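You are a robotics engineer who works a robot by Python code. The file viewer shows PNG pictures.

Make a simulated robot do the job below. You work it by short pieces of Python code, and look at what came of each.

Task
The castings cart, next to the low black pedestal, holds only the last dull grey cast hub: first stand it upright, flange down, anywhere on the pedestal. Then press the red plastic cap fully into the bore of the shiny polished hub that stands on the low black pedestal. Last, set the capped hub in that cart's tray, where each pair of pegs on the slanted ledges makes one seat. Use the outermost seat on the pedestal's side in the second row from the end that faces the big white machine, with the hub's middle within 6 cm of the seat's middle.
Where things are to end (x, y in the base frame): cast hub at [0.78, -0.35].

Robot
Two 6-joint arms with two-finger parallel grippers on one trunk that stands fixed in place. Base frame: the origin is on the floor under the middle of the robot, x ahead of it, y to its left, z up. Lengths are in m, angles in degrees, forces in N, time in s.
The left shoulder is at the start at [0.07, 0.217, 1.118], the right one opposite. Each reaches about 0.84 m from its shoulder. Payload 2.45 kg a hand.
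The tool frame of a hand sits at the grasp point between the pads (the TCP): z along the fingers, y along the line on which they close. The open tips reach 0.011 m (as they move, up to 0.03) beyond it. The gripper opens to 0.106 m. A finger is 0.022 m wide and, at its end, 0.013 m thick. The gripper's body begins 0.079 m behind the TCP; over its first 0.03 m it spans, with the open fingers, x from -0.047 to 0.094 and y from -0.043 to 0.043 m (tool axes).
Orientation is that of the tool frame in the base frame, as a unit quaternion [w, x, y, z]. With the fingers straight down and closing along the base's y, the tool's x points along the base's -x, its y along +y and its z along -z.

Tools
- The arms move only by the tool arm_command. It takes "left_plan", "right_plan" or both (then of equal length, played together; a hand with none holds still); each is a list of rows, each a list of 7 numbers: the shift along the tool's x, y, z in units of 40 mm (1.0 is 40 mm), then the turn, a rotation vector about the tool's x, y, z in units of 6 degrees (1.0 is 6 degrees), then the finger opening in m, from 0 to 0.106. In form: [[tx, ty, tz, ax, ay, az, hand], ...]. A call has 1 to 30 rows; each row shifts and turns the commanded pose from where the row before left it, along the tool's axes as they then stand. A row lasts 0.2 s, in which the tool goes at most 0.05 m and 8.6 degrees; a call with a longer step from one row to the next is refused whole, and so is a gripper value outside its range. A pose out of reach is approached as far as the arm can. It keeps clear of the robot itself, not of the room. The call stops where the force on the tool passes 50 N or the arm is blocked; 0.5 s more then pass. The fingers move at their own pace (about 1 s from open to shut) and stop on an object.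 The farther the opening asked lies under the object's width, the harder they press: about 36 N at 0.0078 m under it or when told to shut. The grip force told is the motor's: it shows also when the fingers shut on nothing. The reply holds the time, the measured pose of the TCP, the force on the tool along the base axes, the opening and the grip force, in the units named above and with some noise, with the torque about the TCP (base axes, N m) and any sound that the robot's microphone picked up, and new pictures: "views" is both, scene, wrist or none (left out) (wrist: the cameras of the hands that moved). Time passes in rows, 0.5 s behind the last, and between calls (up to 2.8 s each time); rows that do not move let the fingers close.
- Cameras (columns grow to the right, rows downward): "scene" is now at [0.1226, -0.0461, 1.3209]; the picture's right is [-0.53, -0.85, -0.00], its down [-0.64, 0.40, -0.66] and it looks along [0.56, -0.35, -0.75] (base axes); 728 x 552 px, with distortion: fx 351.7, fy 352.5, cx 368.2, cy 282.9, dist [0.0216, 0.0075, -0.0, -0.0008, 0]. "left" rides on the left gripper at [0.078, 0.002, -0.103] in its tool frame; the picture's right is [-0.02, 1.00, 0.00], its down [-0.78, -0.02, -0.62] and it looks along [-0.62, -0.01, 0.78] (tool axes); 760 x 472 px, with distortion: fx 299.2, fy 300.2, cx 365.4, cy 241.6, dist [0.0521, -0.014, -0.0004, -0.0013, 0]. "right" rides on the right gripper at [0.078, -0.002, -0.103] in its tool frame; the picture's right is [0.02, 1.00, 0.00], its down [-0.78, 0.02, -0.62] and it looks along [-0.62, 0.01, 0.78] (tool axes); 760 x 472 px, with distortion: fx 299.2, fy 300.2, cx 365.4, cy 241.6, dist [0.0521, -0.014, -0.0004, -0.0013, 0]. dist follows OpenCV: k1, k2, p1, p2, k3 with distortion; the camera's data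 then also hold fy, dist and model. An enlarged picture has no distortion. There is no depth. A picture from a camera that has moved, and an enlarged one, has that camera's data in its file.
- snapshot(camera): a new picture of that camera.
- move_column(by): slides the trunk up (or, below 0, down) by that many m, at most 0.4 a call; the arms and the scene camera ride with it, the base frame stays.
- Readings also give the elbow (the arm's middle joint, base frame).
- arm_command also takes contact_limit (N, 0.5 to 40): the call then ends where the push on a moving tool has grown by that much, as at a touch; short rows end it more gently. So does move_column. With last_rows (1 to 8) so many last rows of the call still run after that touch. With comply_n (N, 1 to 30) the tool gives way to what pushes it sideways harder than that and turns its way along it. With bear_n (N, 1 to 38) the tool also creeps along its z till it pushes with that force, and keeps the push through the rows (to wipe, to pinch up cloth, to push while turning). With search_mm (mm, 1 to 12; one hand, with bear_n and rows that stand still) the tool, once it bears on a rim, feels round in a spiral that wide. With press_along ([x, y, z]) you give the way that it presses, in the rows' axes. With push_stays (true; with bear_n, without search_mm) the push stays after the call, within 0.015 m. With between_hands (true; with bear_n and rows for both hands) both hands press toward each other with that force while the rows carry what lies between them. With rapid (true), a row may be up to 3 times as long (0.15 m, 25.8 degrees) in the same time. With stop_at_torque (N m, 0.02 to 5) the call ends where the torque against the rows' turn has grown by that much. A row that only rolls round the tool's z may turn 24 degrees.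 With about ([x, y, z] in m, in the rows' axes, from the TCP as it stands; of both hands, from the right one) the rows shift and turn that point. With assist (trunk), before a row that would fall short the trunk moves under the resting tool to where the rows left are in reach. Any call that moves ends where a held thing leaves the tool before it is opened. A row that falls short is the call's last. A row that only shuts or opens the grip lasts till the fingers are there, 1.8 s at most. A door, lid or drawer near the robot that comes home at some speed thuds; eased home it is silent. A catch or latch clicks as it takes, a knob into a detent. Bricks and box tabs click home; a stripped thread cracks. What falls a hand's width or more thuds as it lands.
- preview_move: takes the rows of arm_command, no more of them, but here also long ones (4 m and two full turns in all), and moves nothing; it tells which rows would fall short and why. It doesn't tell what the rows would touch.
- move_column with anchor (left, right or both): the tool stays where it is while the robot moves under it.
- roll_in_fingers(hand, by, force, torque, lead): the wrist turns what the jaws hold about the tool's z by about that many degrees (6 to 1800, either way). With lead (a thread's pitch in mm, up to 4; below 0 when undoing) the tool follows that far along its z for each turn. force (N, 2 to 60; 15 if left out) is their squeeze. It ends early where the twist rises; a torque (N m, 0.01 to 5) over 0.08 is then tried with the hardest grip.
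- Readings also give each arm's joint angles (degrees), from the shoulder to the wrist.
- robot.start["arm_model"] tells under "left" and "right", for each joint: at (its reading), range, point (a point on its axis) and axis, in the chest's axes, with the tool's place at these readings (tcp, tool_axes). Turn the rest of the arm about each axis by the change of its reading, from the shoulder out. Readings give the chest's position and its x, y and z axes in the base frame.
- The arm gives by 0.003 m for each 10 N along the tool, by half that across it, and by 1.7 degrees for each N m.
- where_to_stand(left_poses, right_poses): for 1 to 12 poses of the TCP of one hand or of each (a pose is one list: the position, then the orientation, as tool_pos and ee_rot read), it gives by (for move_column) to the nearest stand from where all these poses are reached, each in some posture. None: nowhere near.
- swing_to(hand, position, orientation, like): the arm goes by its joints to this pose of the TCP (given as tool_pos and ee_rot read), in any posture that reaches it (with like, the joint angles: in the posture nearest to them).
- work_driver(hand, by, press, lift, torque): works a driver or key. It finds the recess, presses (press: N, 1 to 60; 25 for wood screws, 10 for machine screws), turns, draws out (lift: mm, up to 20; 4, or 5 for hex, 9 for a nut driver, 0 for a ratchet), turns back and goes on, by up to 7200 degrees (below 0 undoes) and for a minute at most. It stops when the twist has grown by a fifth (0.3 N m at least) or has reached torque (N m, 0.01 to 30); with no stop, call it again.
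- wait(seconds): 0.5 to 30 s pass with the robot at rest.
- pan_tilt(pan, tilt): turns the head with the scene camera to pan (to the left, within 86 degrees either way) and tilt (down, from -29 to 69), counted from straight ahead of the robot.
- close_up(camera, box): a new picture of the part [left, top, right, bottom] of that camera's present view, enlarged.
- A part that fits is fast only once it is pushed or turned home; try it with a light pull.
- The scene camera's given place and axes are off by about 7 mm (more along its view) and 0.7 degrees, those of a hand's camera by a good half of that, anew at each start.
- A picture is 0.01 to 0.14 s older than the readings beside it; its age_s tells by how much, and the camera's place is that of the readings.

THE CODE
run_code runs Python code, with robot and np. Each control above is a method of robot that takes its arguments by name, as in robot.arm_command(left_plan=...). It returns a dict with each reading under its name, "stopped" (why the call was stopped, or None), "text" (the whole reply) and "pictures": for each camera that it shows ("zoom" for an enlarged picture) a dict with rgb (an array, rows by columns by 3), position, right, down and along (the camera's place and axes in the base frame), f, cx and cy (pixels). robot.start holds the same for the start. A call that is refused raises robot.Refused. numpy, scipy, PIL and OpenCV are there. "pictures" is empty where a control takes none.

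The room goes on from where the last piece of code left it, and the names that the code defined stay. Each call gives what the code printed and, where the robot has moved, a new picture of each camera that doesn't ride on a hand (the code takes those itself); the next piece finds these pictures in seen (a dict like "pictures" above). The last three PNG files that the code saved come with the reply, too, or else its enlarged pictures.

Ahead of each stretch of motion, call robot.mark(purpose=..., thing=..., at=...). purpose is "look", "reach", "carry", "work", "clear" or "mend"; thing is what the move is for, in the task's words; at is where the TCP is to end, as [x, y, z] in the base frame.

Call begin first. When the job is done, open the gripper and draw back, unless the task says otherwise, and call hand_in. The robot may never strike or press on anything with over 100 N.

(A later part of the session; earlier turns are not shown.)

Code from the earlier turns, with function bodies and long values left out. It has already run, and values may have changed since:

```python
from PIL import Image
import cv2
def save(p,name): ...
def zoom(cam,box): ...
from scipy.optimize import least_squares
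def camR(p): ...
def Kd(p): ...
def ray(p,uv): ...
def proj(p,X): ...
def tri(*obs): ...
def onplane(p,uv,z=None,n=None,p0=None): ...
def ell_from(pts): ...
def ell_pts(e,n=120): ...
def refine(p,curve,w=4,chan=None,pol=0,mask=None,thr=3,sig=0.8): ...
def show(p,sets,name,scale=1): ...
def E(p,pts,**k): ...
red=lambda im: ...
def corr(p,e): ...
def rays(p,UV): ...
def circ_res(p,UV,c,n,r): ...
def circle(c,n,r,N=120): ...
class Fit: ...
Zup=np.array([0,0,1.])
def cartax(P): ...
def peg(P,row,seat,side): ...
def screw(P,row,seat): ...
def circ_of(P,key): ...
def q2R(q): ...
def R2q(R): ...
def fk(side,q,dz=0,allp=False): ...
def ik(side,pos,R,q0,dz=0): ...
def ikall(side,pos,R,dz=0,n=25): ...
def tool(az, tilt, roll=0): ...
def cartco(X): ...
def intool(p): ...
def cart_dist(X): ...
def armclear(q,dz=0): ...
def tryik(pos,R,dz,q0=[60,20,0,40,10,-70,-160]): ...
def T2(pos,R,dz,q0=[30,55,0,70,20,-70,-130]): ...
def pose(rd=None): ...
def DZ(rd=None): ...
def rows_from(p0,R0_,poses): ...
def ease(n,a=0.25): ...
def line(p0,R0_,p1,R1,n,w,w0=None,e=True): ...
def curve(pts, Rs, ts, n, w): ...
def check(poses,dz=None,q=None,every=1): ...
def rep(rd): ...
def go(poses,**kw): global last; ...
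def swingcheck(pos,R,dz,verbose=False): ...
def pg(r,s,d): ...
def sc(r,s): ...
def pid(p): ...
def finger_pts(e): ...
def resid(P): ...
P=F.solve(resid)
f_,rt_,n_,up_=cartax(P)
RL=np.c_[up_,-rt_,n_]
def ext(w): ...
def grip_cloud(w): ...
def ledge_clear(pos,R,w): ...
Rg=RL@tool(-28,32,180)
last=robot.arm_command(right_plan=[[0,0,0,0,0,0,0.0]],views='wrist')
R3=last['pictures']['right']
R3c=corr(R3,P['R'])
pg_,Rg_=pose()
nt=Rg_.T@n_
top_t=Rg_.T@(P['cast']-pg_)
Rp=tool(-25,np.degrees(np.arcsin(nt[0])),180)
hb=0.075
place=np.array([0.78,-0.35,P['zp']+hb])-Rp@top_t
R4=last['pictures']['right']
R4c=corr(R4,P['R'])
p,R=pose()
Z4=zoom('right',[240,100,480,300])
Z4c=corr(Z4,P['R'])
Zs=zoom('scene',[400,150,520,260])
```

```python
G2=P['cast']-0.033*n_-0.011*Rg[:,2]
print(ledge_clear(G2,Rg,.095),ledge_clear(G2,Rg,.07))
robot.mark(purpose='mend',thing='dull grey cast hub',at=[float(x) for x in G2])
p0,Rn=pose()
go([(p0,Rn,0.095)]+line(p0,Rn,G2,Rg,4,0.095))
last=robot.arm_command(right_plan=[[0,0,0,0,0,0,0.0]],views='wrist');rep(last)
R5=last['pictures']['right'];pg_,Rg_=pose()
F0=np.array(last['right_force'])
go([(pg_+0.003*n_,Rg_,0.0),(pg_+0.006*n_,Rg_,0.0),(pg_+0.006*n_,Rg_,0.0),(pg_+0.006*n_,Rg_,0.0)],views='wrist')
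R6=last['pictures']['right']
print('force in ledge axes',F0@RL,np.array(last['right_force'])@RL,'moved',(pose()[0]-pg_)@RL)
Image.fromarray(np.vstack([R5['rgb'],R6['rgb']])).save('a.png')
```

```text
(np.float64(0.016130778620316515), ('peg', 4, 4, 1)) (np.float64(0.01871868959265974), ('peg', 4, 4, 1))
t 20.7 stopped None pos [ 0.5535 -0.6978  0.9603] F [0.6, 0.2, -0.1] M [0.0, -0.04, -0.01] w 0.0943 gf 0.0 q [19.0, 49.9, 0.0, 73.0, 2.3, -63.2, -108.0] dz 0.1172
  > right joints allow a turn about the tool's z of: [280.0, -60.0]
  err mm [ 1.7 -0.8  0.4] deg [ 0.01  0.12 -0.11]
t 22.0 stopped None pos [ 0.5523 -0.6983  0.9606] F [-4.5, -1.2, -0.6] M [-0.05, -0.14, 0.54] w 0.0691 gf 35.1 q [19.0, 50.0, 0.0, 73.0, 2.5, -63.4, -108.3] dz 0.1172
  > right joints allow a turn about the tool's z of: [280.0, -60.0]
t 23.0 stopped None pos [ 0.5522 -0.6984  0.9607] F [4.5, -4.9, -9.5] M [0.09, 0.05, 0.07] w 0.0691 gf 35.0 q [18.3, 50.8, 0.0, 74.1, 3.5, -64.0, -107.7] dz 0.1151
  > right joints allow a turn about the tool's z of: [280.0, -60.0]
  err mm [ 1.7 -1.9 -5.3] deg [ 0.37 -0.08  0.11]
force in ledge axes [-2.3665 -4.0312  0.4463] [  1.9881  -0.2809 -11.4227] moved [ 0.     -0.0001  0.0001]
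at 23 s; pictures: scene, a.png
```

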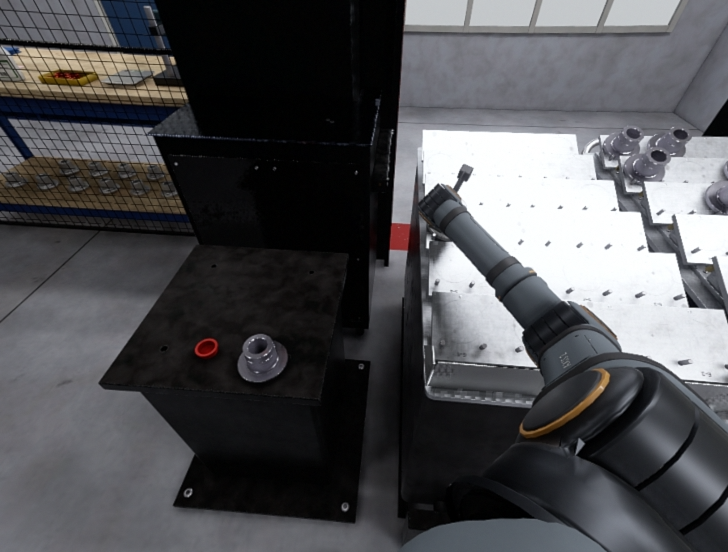

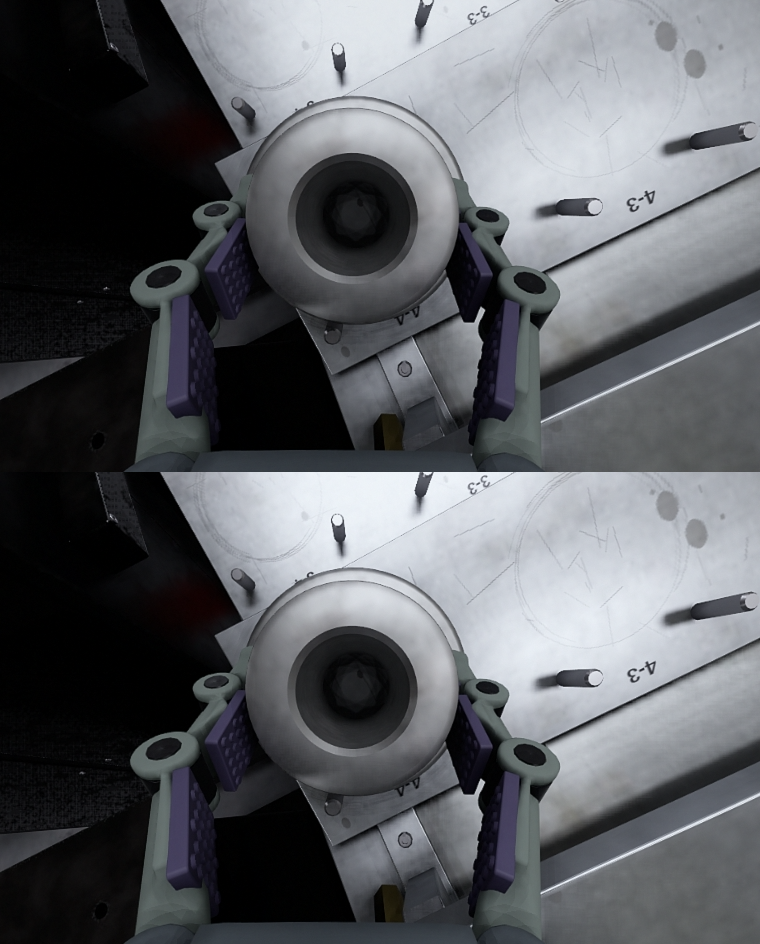

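```python
def step(d,w=0.0,n=2,hold=2,**kw):
    global last
    p,R=pose();row=[float(x) for x in R.T@np.array(d)/n/0.04]+[0,0,0,w]
    last=robot.arm_command(right_plan=[row]*n+[[0,0,0,0,0,0,w]]*hold,**kw);rep(last)
    return last
ims=[]
for i in range(2):
    step(0.005*n_,views='wrist');ims.append(last['pictures']['right'])
    print('   F ledge',np.array(last['right_force'])@RL,'moved',(pose()[0]-pg_)@RL)
Image.fromarray(np.vstack([x['rgb'] for x in ims])).save('a.png')
```

```text
t 23.8 stopped None pos [ 0.5522 -0.6984  0.9608] F [6.0, -6.5, -14.2] M [-0.04, 0.0, -0.06] w 0.0691 gf 35.0 q [17.7, 51.4, 0.0, 75.0, 4.2, -64.5, -107.3] dz 0.1168
  > right joints allow a turn about the tool's z of: [280.0, -60.0]
   F ledge [  1.9789  -0.351  -16.6088] moved [ 0.0001 -0.0001  0.0002]
t 24.7 stopped None pos [ 0.5497 -0.6955  0.9669] F [3.8, -4.6, -19.0] M [0.09, -0.01, 0.03] w 0.0691 gf 35.0 q [17.1, 52.2, 0.0, 76.4, 5.1, -65.5, -107.0] dz 0.1169
  > right joints allow a turn about the tool's z of: [280.0, -60.0]
   F ledge [ -2.6829  -0.564  -19.7252] moved [-0.0008  0.0001  0.0073]
at 25 s; pictures: scene, a.png
```

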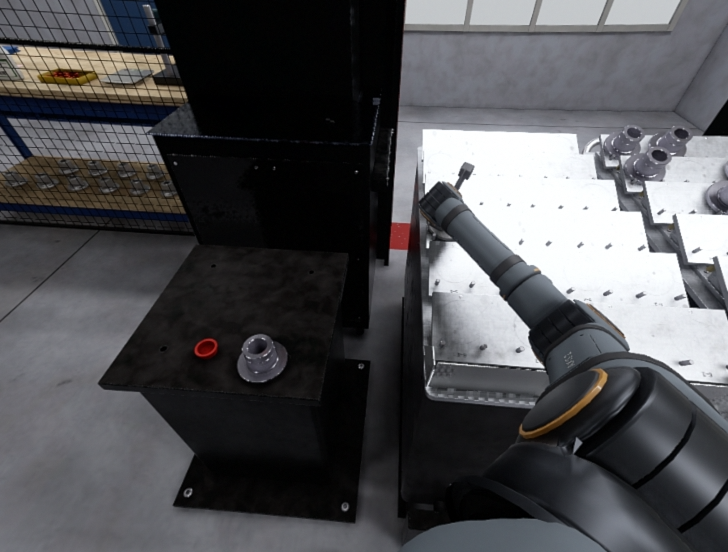

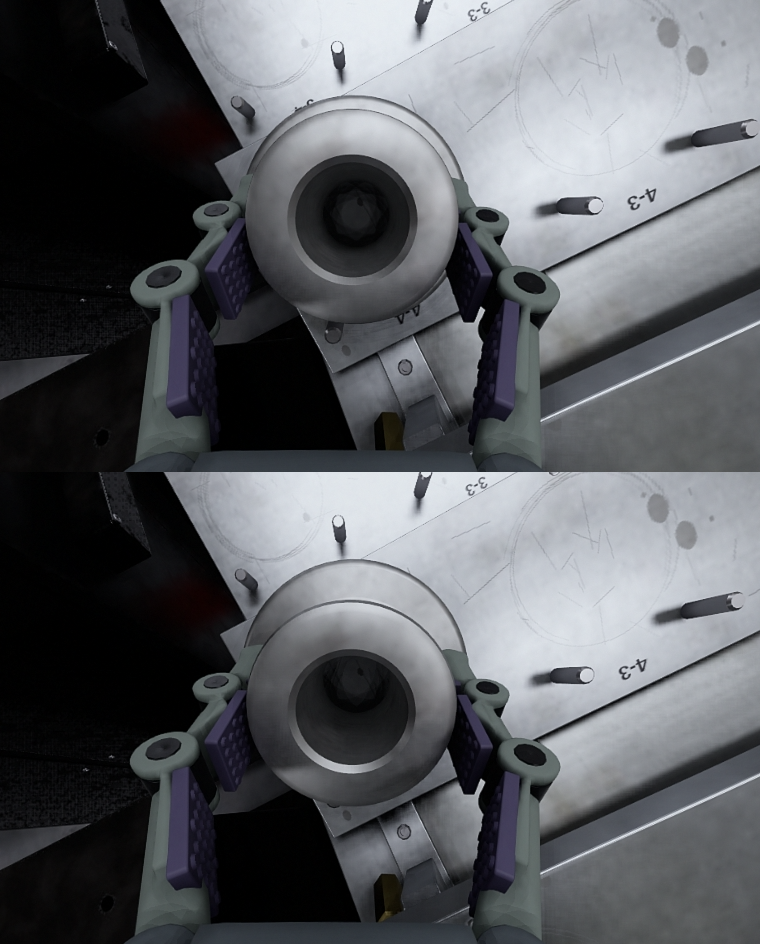

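```python
def tool_cam(p):
    return corr(intool(p),P['R'])
def fit_hub_tool(pic,top0,n0,rings,its=3,w=(10,5,3),name=None,thr=1.5):
    # rings: (depth, radius, mask); result in the tool frame
    c=tool_cam(pic);top=np.array(top0,float);n=np.array(n0,float)
    for it in range(its):
        eds=[refine(pic,proj(c,circle(top-d*n,n,r)),w=w[it],mask=m,thr=thr) for d,r,m in rings]
        def f(x):
            nn=x[3:]/np.linalg.norm(x[3:])
            return np.concatenate([circ_res(c,e,x[:3]-d*nn,nn,r)*c['f'] for e,(d,r,m) in zip(eds,rings) if len(e)]+[[np.linalg.norm(x[3:])-1]])
        s=least_squares(f,np.r_[top,n],loss='cauchy',f_scale=0.7,x_scale=[.01]*3+[.2]*3);top=s.x[:3];n=s.x[3:]/np.linalg.norm(s.x[3:])
    if name: show(pic,eds+[proj(c,circle(top-d*n,n,r,40)) for d,r,m in rings],name,2)
    return top,n,np.median(np.abs(s.fun))
def castrings(vmax=175): return [(0,P['cast_rti'],None),(0.001,P['cast_rto'],lambda q:not(170<q[1]<300)),(P['cast_h'],P['cast_rfl'],lambda q:q[1]<vmax)]
tA,nA,e=fit_hub_tool(R5,Rg_.T@(P['cast']-pg_),Rg_.T@n_,castrings(150),w=(4,3,2));print(tA,nA,e,np.degrees(np.arctan2(nA[0],-nA[2])))
th=np.radians(21);n0=np.array([np.sin(th),0,-np.cos(th)])
tB,nB,e=fit_hub_tool(ims[1],tA-0.037*nA+0.037*n0,n0,castrings(160),w=(8,4,2),name='a.png');print(tB,nB,e,np.degrees(np.arctan2(nB[0],-nB[2])))
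for d in (0.02,0.03,0.04,0.05,0.06): print(d,tA-d*nA,tB-d*nB)
p,R=pose();print('in ledge axes: axis',(R@nB)@RL,'top',(p+R@tB-P['cast'])@RL)
```

```text
[ 0.0165  0.0003 -0.0167] [ 0.5243  0.0068 -0.8515] 0.17420487873377236 31.624564040610505
[ 0.0098 -0.     -0.0192] [ 0.3979  0.0025 -0.9174] 0.26044433725339483 23.449666710332277
0.02 [0.006  0.0001 0.0004] [ 0.0018 -0.0001 -0.0009]
0.03 [0.0008 0.0001 0.0089] [-0.0021 -0.0001  0.0083]
0.04 [-0.0045  0.      0.0174] [-0.0061 -0.0001  0.0175]
0.05 [-0.0097 -0.0001  0.0259] [-0.0101 -0.0001  0.0267]
0.06 [-0.015  -0.0001  0.0344] [-0.0141 -0.0002  0.0358]
in ledge axes: axis [-0.1159  0.0619  0.9913] top [-0.0057  0.0031  0.0053]
at 25 s; pictures: a.png
```

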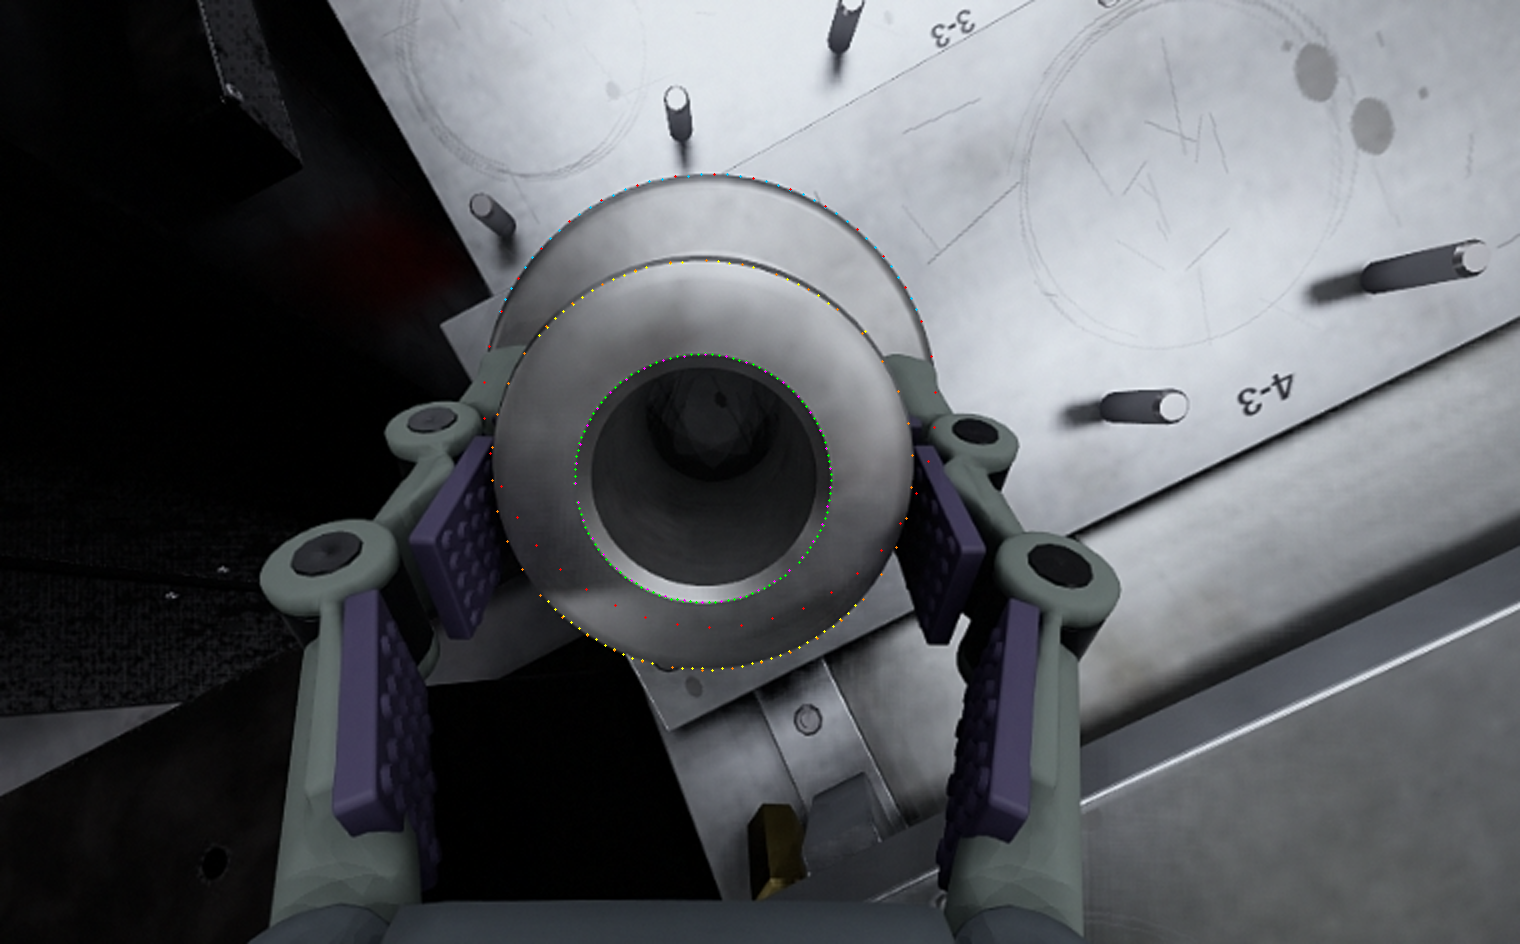

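```python
last=robot.wait(seconds=2);rep(last)
Rw=robot.snapshot(camera='right')['pictures']['right']
tC,nC,e=fit_hub_tool(Rw,tB,nB,castrings(160),w=(6,4,2),name='a.png');print(tC,nC,e,np.degrees(np.arctan2(nC[0],-nC[2])))
print(tB-0.05*nB,tC-0.05*nC,np.array(last['right_force'])@RL)
Zs=zoom('scene',[400,170,490,260]);save(Zs,'s.png')
```

```text
t 26.7 stopped None pos [ 0.5497 -0.6956  0.9669] F [5.9, -3.1, -16.7] M [0.15, 0.0, 0.2] w 0.0691 gf 34.9 q [17.0, 52.3, 0.0, 76.4, 5.3, -65.5, -107.0] dz 0.1172
[ 0.0096 -0.     -0.0192] [ 0.3945  0.0024 -0.9189] 0.24070804875919108 23.2364928269271
[-0.0101 -0.0001  0.0267] [-0.0101 -0.0001  0.0267] [ -1.3235   1.9818 -17.8222]
at 27 s; pictures: scene, a.png, s.png
```

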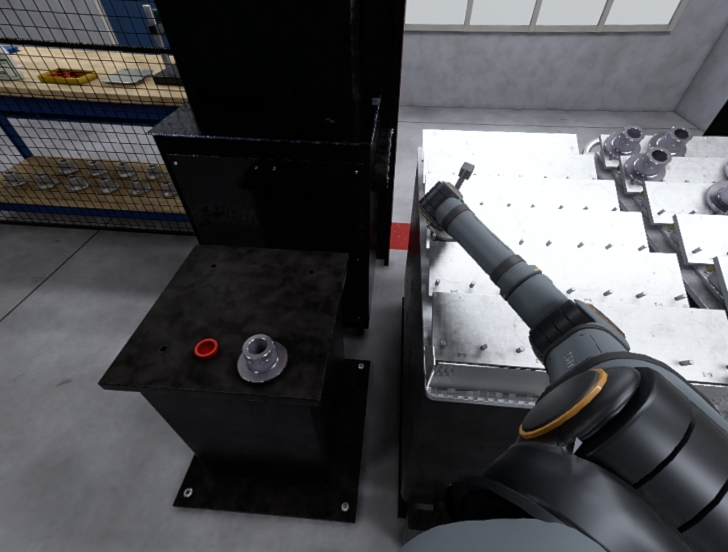

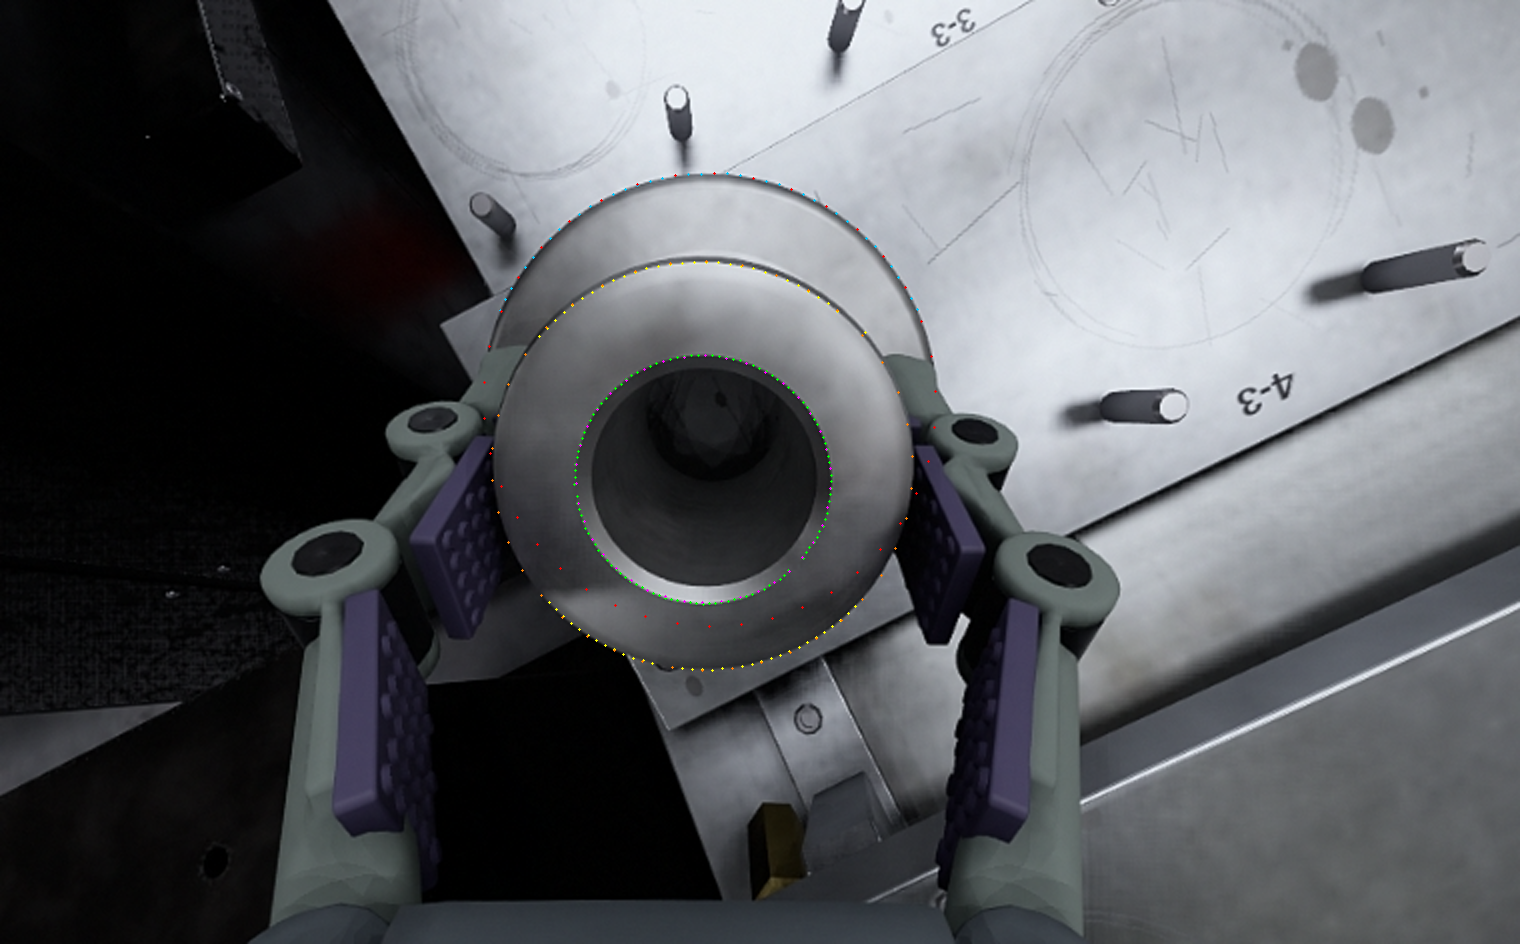

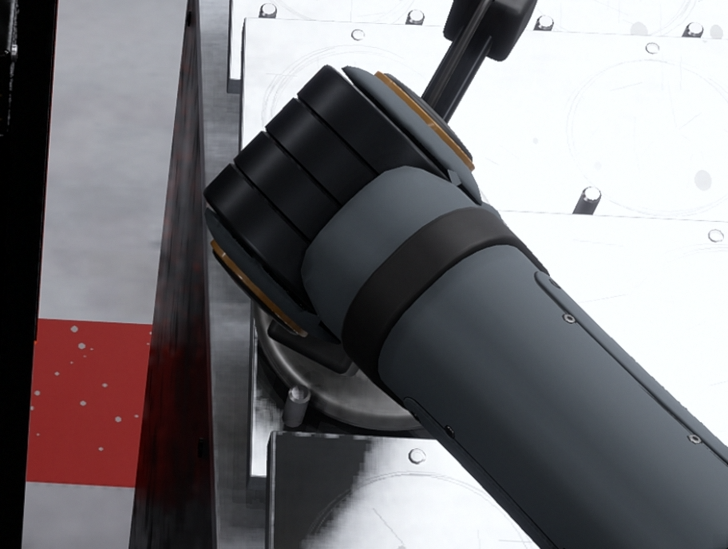

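```python
base=fk('right',[19.0,50.0,0,73.0,2.5,-63.4,-108.3],.1172)[0]
for q,dz in [([18.3,50.8,0,74.1,3.5,-64.0,-107.7],.1151),([17.7,51.4,0,75.0,4.2,-64.5,-107.3],.1168),([17.1,52.2,0,76.4,5.1,-65.5,-107.0],.1169)]:
    print((fk('right',q,dz)[0]-base)@RL)
for al in (8,14):
    Rg2=RL@tool(0,al,180)
    G3=P['cast']-0.032*n_-0.026*Rg2[:,2]-0.003*Rg2[:,0]
    print(al,G3,ledge_clear(G3,Rg2,.1),T2(G3,Rg2,.117),'| lift',T2(G3+0.07*Zup+0.01*f_,Rg2,.117))
```

```text
[-0.0016 -0.0004  0.0019]
[-0.0019 -0.0006  0.0062]
[-0.0025  0.0003  0.012 ]
8 [ 0.5438 -0.6929  0.9746] (np.float64(0.041721123386770545), ('peg', 4, 4, 1)) [  28   57   64   36  -72 -157] e0 c0.079 | lift [  40   57   62   33  -80 -161] e0 c0.148
14 [ 0.5424 -0.6915  0.9728] (np.float64(0.039917053529354776), ('peg', 4, 4, 1)) [  19   61   71   37  -65 -149] e0 c0.070 | lift [  29   62   70   37  -73 -154] e0 c0.140
at 27 s; pictures: none, as the robot has not moved
```

```python
Rg2=RL@tool(0,9,180)
G3=P['cast']-0.032*n_-0.026*Rg2[:,2]-0.003*Rg2[:,0]
robot.mark(purpose='mend',thing='dull grey cast hub',at=[float(x) for x in G3])
step(-0.015*n_,n=4,hold=0)
p0,Rn=pose()
if abs((np.array(last['right_force'])@RL)[2])<8:
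    path=[(p0,Rn,0.1)]+line(p0,Rn,G3,Rg2,8,0.1)
    print([round(ledge_clear(p,R,w)[0],3) for p,R,w in path])
    go(path,views='wrist')
    R7=last['pictures']['right'];p,R=pose()
    t7,n7,e=fit_hub_tool(R7,R.T@(P['cast']-p),R.T@n_,[(0,P['cast_rti'],None),(0.001,P['cast_rto'],None),(P['cast_h'],P['cast_rfl'],lambda q:q[1]<170)],w=(6,4,2),name='a.png')
    print(t7,n7,e,'top shift',(p+R@t7-P['cast'])@RL,(R@n7)@RL)
```

```text
t 28.0 stopped None pos [ 0.5517 -0.6988  0.9615] F [1.5, -1.5, -1.4] M [-0.04, 0.62, -0.42] w 0.0691 gf 34.6 q [19.2, 50.2, 0.0, 73.2, 2.8, -64.1, -108.4] dz 0.1168
  > right joints allow a turn about the tool's z of: [280.0, -60.0]
[np.float64(0.018), np.float64(0.02), np.float64(0.023), np.float64(0.027), np.float64(0.03), np.float64(0.034), np.float64(0.037), np.float64(0.04), np.float64(0.041)]
t 31.2 stopped None pos [ 0.5441 -0.6919  0.9746] F [-0.4, -0.2, -0.6] M [0.02, -0.03, 0.01] w 0.1001 gf 0.1 q [25.3, 58.7, 0.0, 66.3, 38.2, -70.0, -154.7] dz 0.1172
  > right joints allow a turn about the tool's z of: [320.0, -10.0]
  err mm [0.5 0.7 0.3] deg [ 0.14 -0.43  0.33]
[ 0.0081  0.0019 -0.0043] [ 0.1616 -0.0071 -0.9868] 0.2653719701863708 top shift [ 0.0002 -0.0011 -0.001 ] [ 0.0017 -0.0017  1.    ]
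at 31 s; pictures: scene, a.png
```

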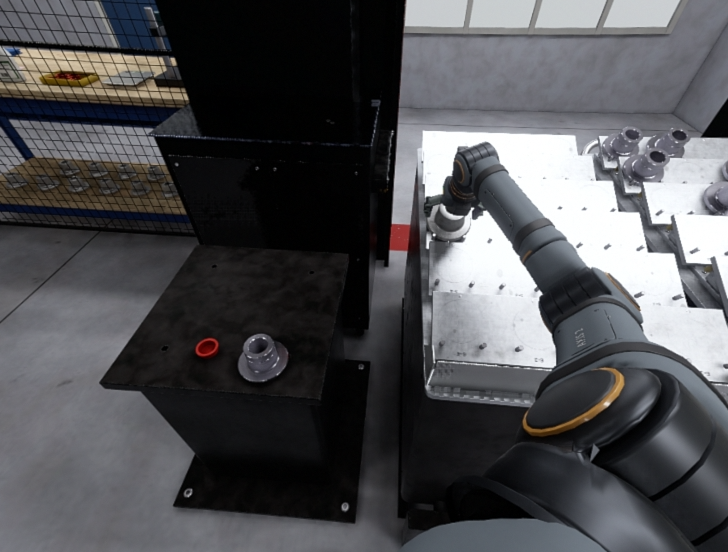

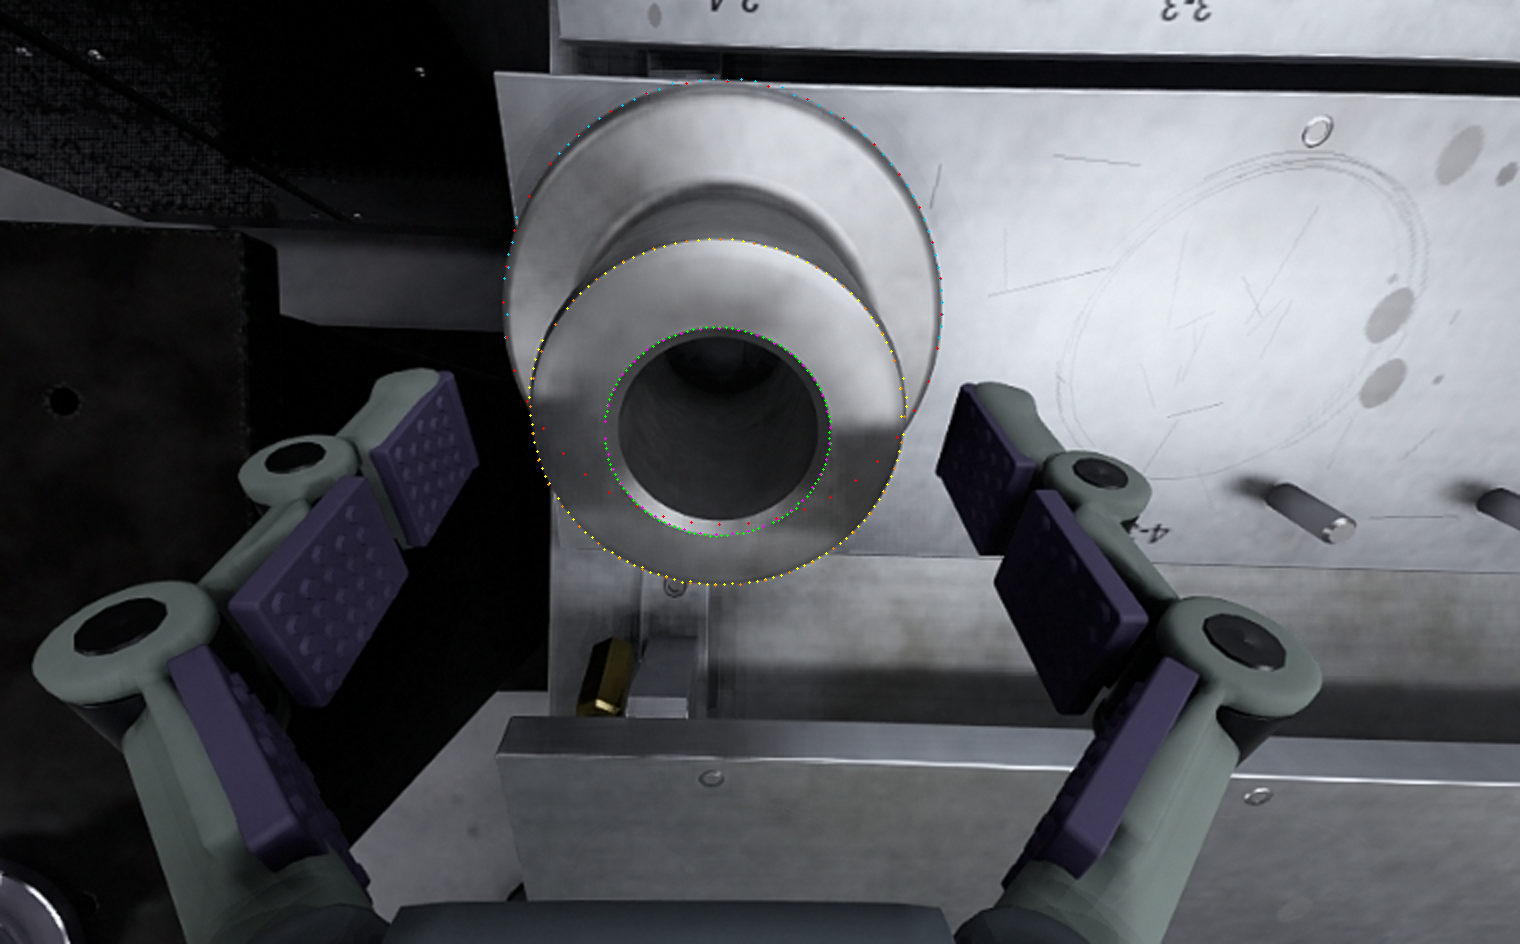

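```python
last=robot.arm_command(right_plan=[[0,0.0019/0.04,0.0015/0.04,0,0,0,0.08],[0,0,0,0,0,0,0.0]],views='wrist');rep(last)
R8=last['pictures']['right'];pg_,Rg_=pose()
rings=lambda vm:[(0,P['cast_rti'],None),(0.001,P['cast_rto'],lambda q:not(175<q[1]<265)),(P['cast_h'],P['cast_rfl'],lambda q:q[1]<vm)]
t8,n8,e=fit_hub_tool(R8,t7-[0,0.0019,0.0015],n7,rings(160),w=(6,4,2));print(t8,n8,e,np.degrees(np.arctan2(n8[0],-n8[2])))
step(0.022*Zup+0.003*f_,n=7,hold=2,views='wrist')
R9=last['pictures']['right'];print('F ledge',np.array(last['right_force'])@RL,'moved',(pose()[0]-pg_)@RL)
Image.fromarray(np.vstack([R8['rgb'],R9['rgb']])).save('a.png')
Zs=zoom('scene',[400,170,490,260]);save(Zs,'s.png')
```

```text
t 32.4 stopped None pos [ 0.543  -0.6939  0.9742] F [1.5, 0.0, 0.3] M [-0.43, 0.49, -0.51] w 0.0688 gf 35.4 q [25.0, 59.0, 0.0, 66.1, 38.6, -69.5, -154.9] dz 0.1172
  > right joints allow a turn about the tool's z of: [320.0, -10.0]
[ 0.0078 -0.0003 -0.0057] [ 0.1642 -0.0072 -0.9864] 0.22640739224241624 9.448504995789104
t 35.7 stopped None pos [ 0.5441 -0.6954  0.9963] F [0.0, 0.3, -23.3] M [0.27, 0.27, -0.02] w 0.0688 gf 35.0 q [25.9, 60.9, 0.0, 68.5, 39.4, -72.5, -154.2] dz 0.1173
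  > right joints allow a turn about the tool's z of: [320.0, -10.0]
F ledge [-10.0782   0.2121 -21.0087] moved [ 0.011  -0.0003  0.0192]
at 36 s; pictures: scene, a.png, s.png
```

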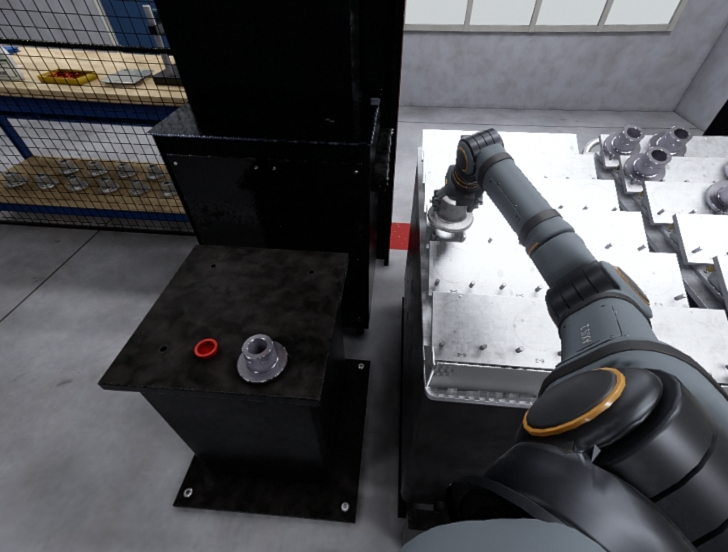

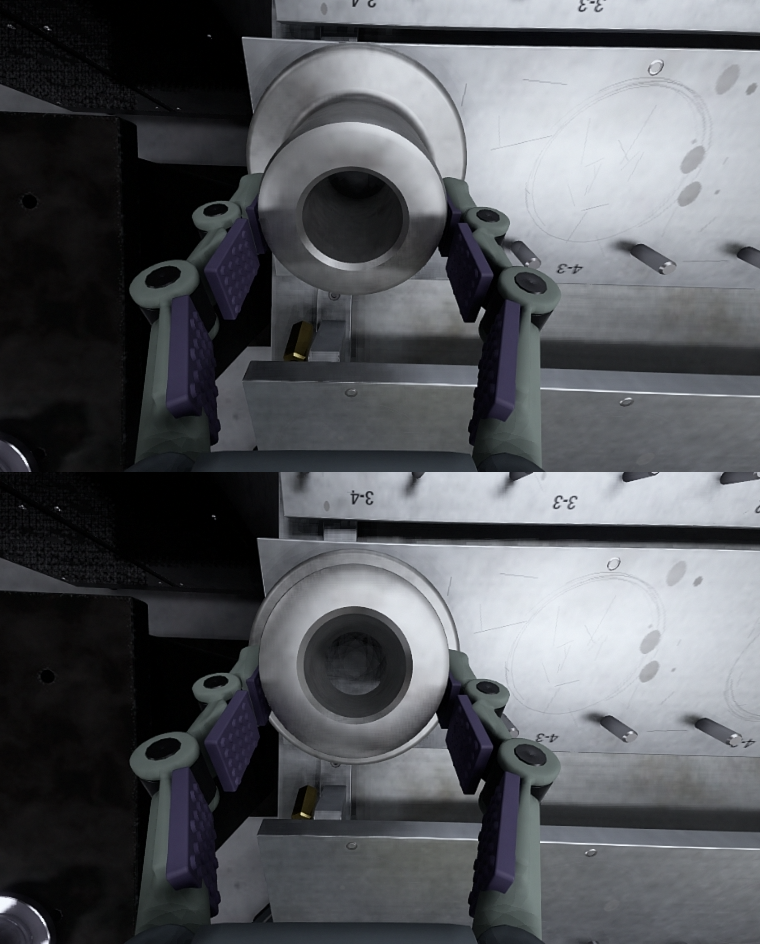

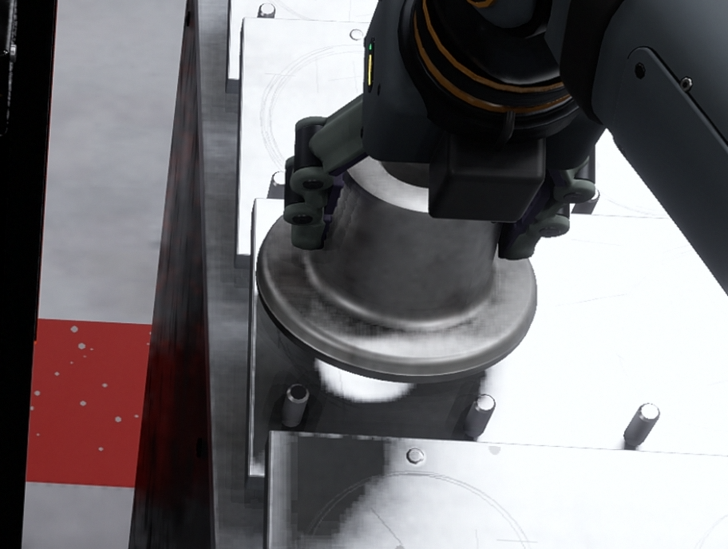

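```python
th=np.radians(29);n0=np.array([np.sin(th),0,-np.cos(th)])
t9,n9,e=fit_hub_tool(R9,t8-0.033*n8+0.033*n0,n0,rings(150),w=(10,4,2),name='a.png');print(t9,n9,e,np.degrees(np.arctan2(n9[0],-n9[2])))
for d in (0.02,0.03,0.035,0.04): print(d,t8-d*n8,t9-d*n9)
p,R=pose();print('axis in base',R@n9)
bot=circle(p+R@(t9-0.075*n9),R@n9,0.055);print('lowest above ledge',((bot-(P['cast']-0.075*n_))@n_).min())
```

```text
[ 0.0168  0.0005 -0.0019] [ 0.4735  0.0085 -0.8807] 0.19699556056019746 28.265254490627285
0.02 [ 0.0046 -0.0002  0.014 ] [0.0073 0.0003 0.0157]
0.03 [ 0.0029 -0.0001  0.0239] [0.0026 0.0002 0.0245]
0.035 [ 0.0021 -0.0001  0.0288] [0.0002 0.0002 0.0289]
0.04 [ 0.0013 -0.      0.0338] [-0.0021  0.0001  0.0334]
axis in base [-0.0852  0.0696  0.9939]
lowest above ledge 0.0029869637736299067
at 36 s; pictures: a.png
```

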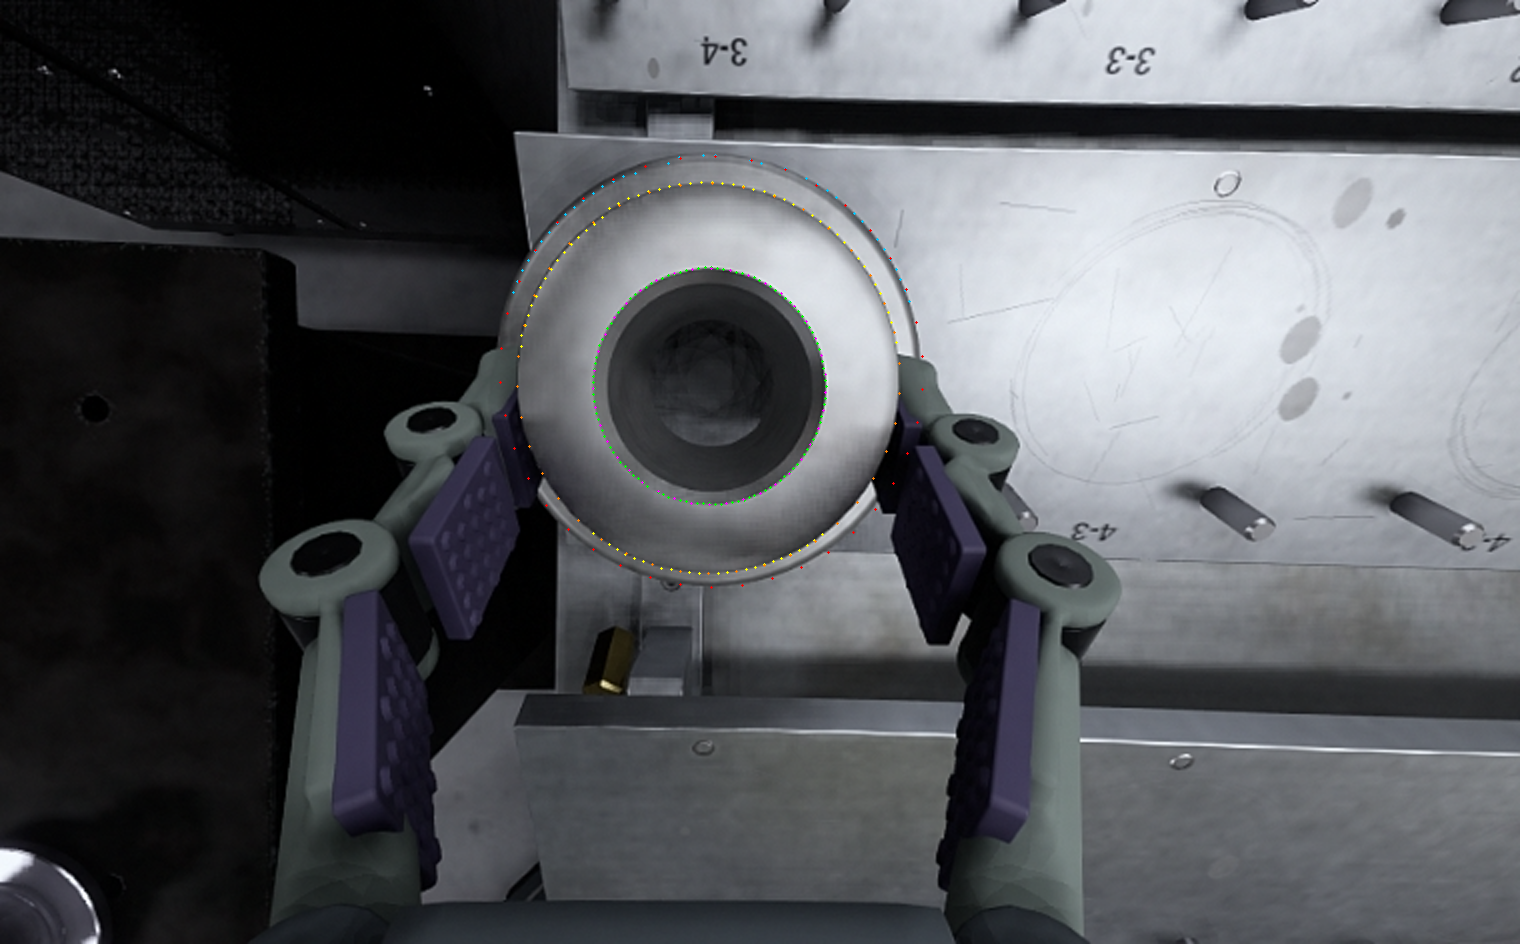

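```python
robot.mark(purpose='carry',thing='dull grey cast hub',at=[0.768,-0.345,0.791])
step(0.028*Zup,n=2,hold=2,views='wrist')
R10=last['pictures']['right']
t10,n10,e=fit_hub_tool(R10,t9,n9,rings(150),w=(10,4,2),name='a.png');print(t10,n10,e,np.degrees(np.arctan2(n10[0],-n10[2])))
print(t9-0.03*n9,t10-0.03*n10,pose()[1]@n10)
```

```text
t 37.2 stopped None pos [ 0.5442 -0.6955  1.0234] F [-0.7, -0.5, -22.8] M [0.28, 0.3, 0.02] w 0.0688 gf 35.7 q [28.8, 61.8, 0.0, 69.4, 39.6, -76.0, -154.8] dz 0.1172
  > right joints allow a turn about the tool's z of: [320.0, -10.0]
[ 0.0168  0.0005 -0.0019] [ 0.4669  0.0143 -0.8842] 0.20666110776498295 27.83571105604903
[0.0026 0.0002 0.0245] [0.0028 0.0001 0.0246] [-0.0945  0.0707  0.993 ]
at 37 s; pictures: scene, a.png
```

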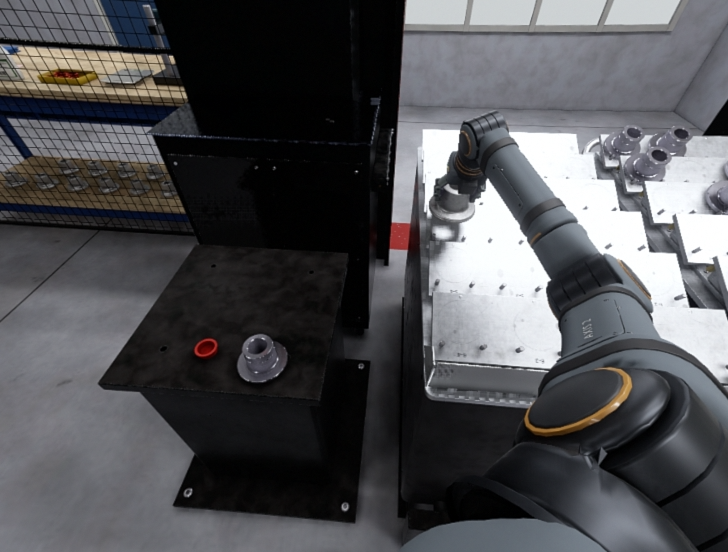

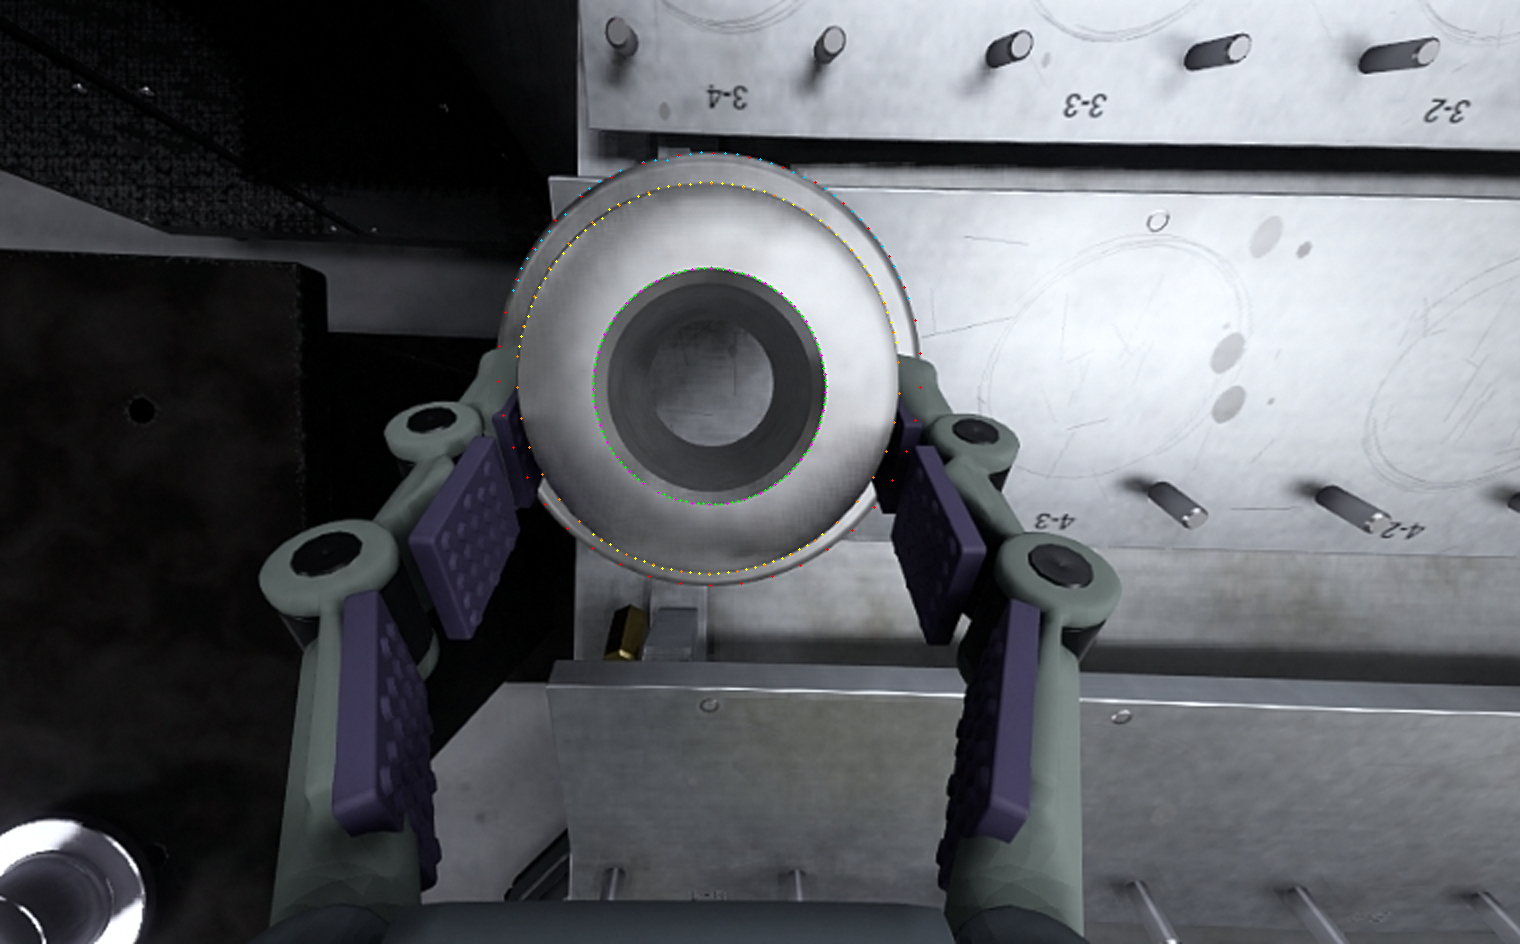

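```python
p0,Rn=pose()
Rp=tool(-24,30,180)
place=np.array([0.78,-0.35,P['zp']+0.075])-Rp@t10
print(place,T2(place,Rp,-0.1,[60,10,0,30,-5,-70,-160]),T2(place+[0,0,.02],Rp,-0.1,[60,10,0,30,-5,-70,-160]))
over=place+[0,0,0.217+0.018]
path=curve([p0,p0-0.14*rt_+[0,0,0.003],over],[Rn,tool(-43,33,180),Rp],[0,0.35,1],17,0.0)
check(path,every=2);print(cartco(np.array([x[0] for x in path]))[::2])
rows=rows_from(p0,Rn,path);print(robot.preview_move(right_plan=rows)['text'])
```

```text
[ 0.7678 -0.344   0.7918] [  66    8   38   -5  -76 -163] e0 c0.053 [  68    8   39   -5  -78 -163] e0 c0.056
0 [ 0.548 -0.692  1.024] [  32   59   66   36  -76 -157] e0 [0.14  0.148 0.126]
2 [ 0.574 -0.671  1.025] [  39   52   64   29  -79 -159] e0 [0.131 0.139 0.128]
4 [ 0.617 -0.629  1.026] [  47   43   60   18  -81 -159] e0 [0.126 0.135 0.133]
6 [ 0.656 -0.578  1.026] [  52   34   57   10  -82 -159] e0 [0.127 0.137 0.156]
8 [ 0.69  -0.523  1.027] [  56   27   54    5  -82 -161] e0 [0.132 0.142 0.19 ]
10 [ 0.72  -0.466  1.027] [  60   21   51    1  -82 -162] e0 [0.145 0.155 0.23 ]
12 [ 0.745 -0.407  1.027] [  63   15   46   -2  -80 -163] e0 [0.166 0.176 0.275]
14 [ 0.762 -0.361  1.027] [  66   10   41   -5  -79 -163] e0 [0.188 0.198 0.309]
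16 [ 0.768 -0.344  1.027] [  68    8   39   -5  -78 -163] e0 [0.197 0.207 0.323]
[[ 0.0209 -0.0037  1.0236]
 [ 0.0244 -0.0368  1.0245]
 [ 0.0246 -0.097   1.026 ]
 [ 0.0163 -0.1609  1.0265]
 [ 0.0017 -0.2236  1.0266]
 [-0.0178 -0.285   1.0267]
 [-0.0417 -0.3449  1.0268]
 [-0.0622 -0.3888  1.0268]
 [-0.0704 -0.4051  1.0268]]
every row is in reach
at 37 s; pictures: scene
```

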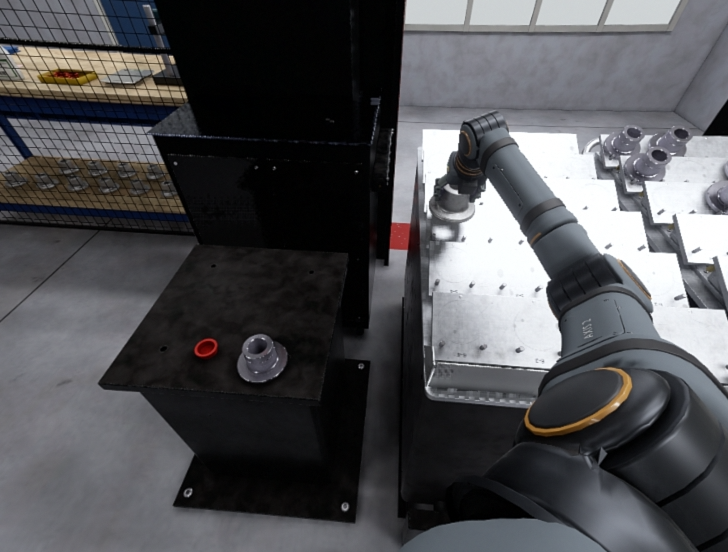

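```python
over=place+[0,0,0.2]
path=curve([p0,p0-0.14*rt_+[0,0,0.002],over],[Rn,tool(-43,33,180),Rp],[0,0.35,1],19,0.0)
go(path,views='wrist')
R11=last['pictures']['right']
t11,n11,e=fit_hub_tool(R11,t10,n10,rings(150),w=(8,4,2),name='a.png');print(t11,n11,e,np.degrees(np.arctan2(n11[0],-n11[2])))
p,R=pose();print(t11-0.03*n11,R@n11,p+R@(t11-0.075*n11))
```

```text
t 41.5 stopped None pos [ 0.7687 -0.341   0.9931] F [-0.4, -0.2, -23.1] M [0.16, 0.35, -0.02] w 0.0688 gf 35.4 q [62.9, 8.2, 0.0, 42.8, -5.2, -76.9, -162.5] dz 0.117
  > right joints allow a turn about the tool's z of: [330.0, -10.0]
  err mm [0.9 3.  1.3] deg [-0.04  0.03  0.09]
[ 0.0168  0.0005 -0.0018] [ 0.4761  0.0078 -0.8793] 0.21750609442360674 28.434909827006315
[0.0025 0.0003 0.0246] [-0.0276  0.0047  0.9996] [ 0.783  -0.3473  0.9281]
at 42 s; pictures: scene, a.png
```

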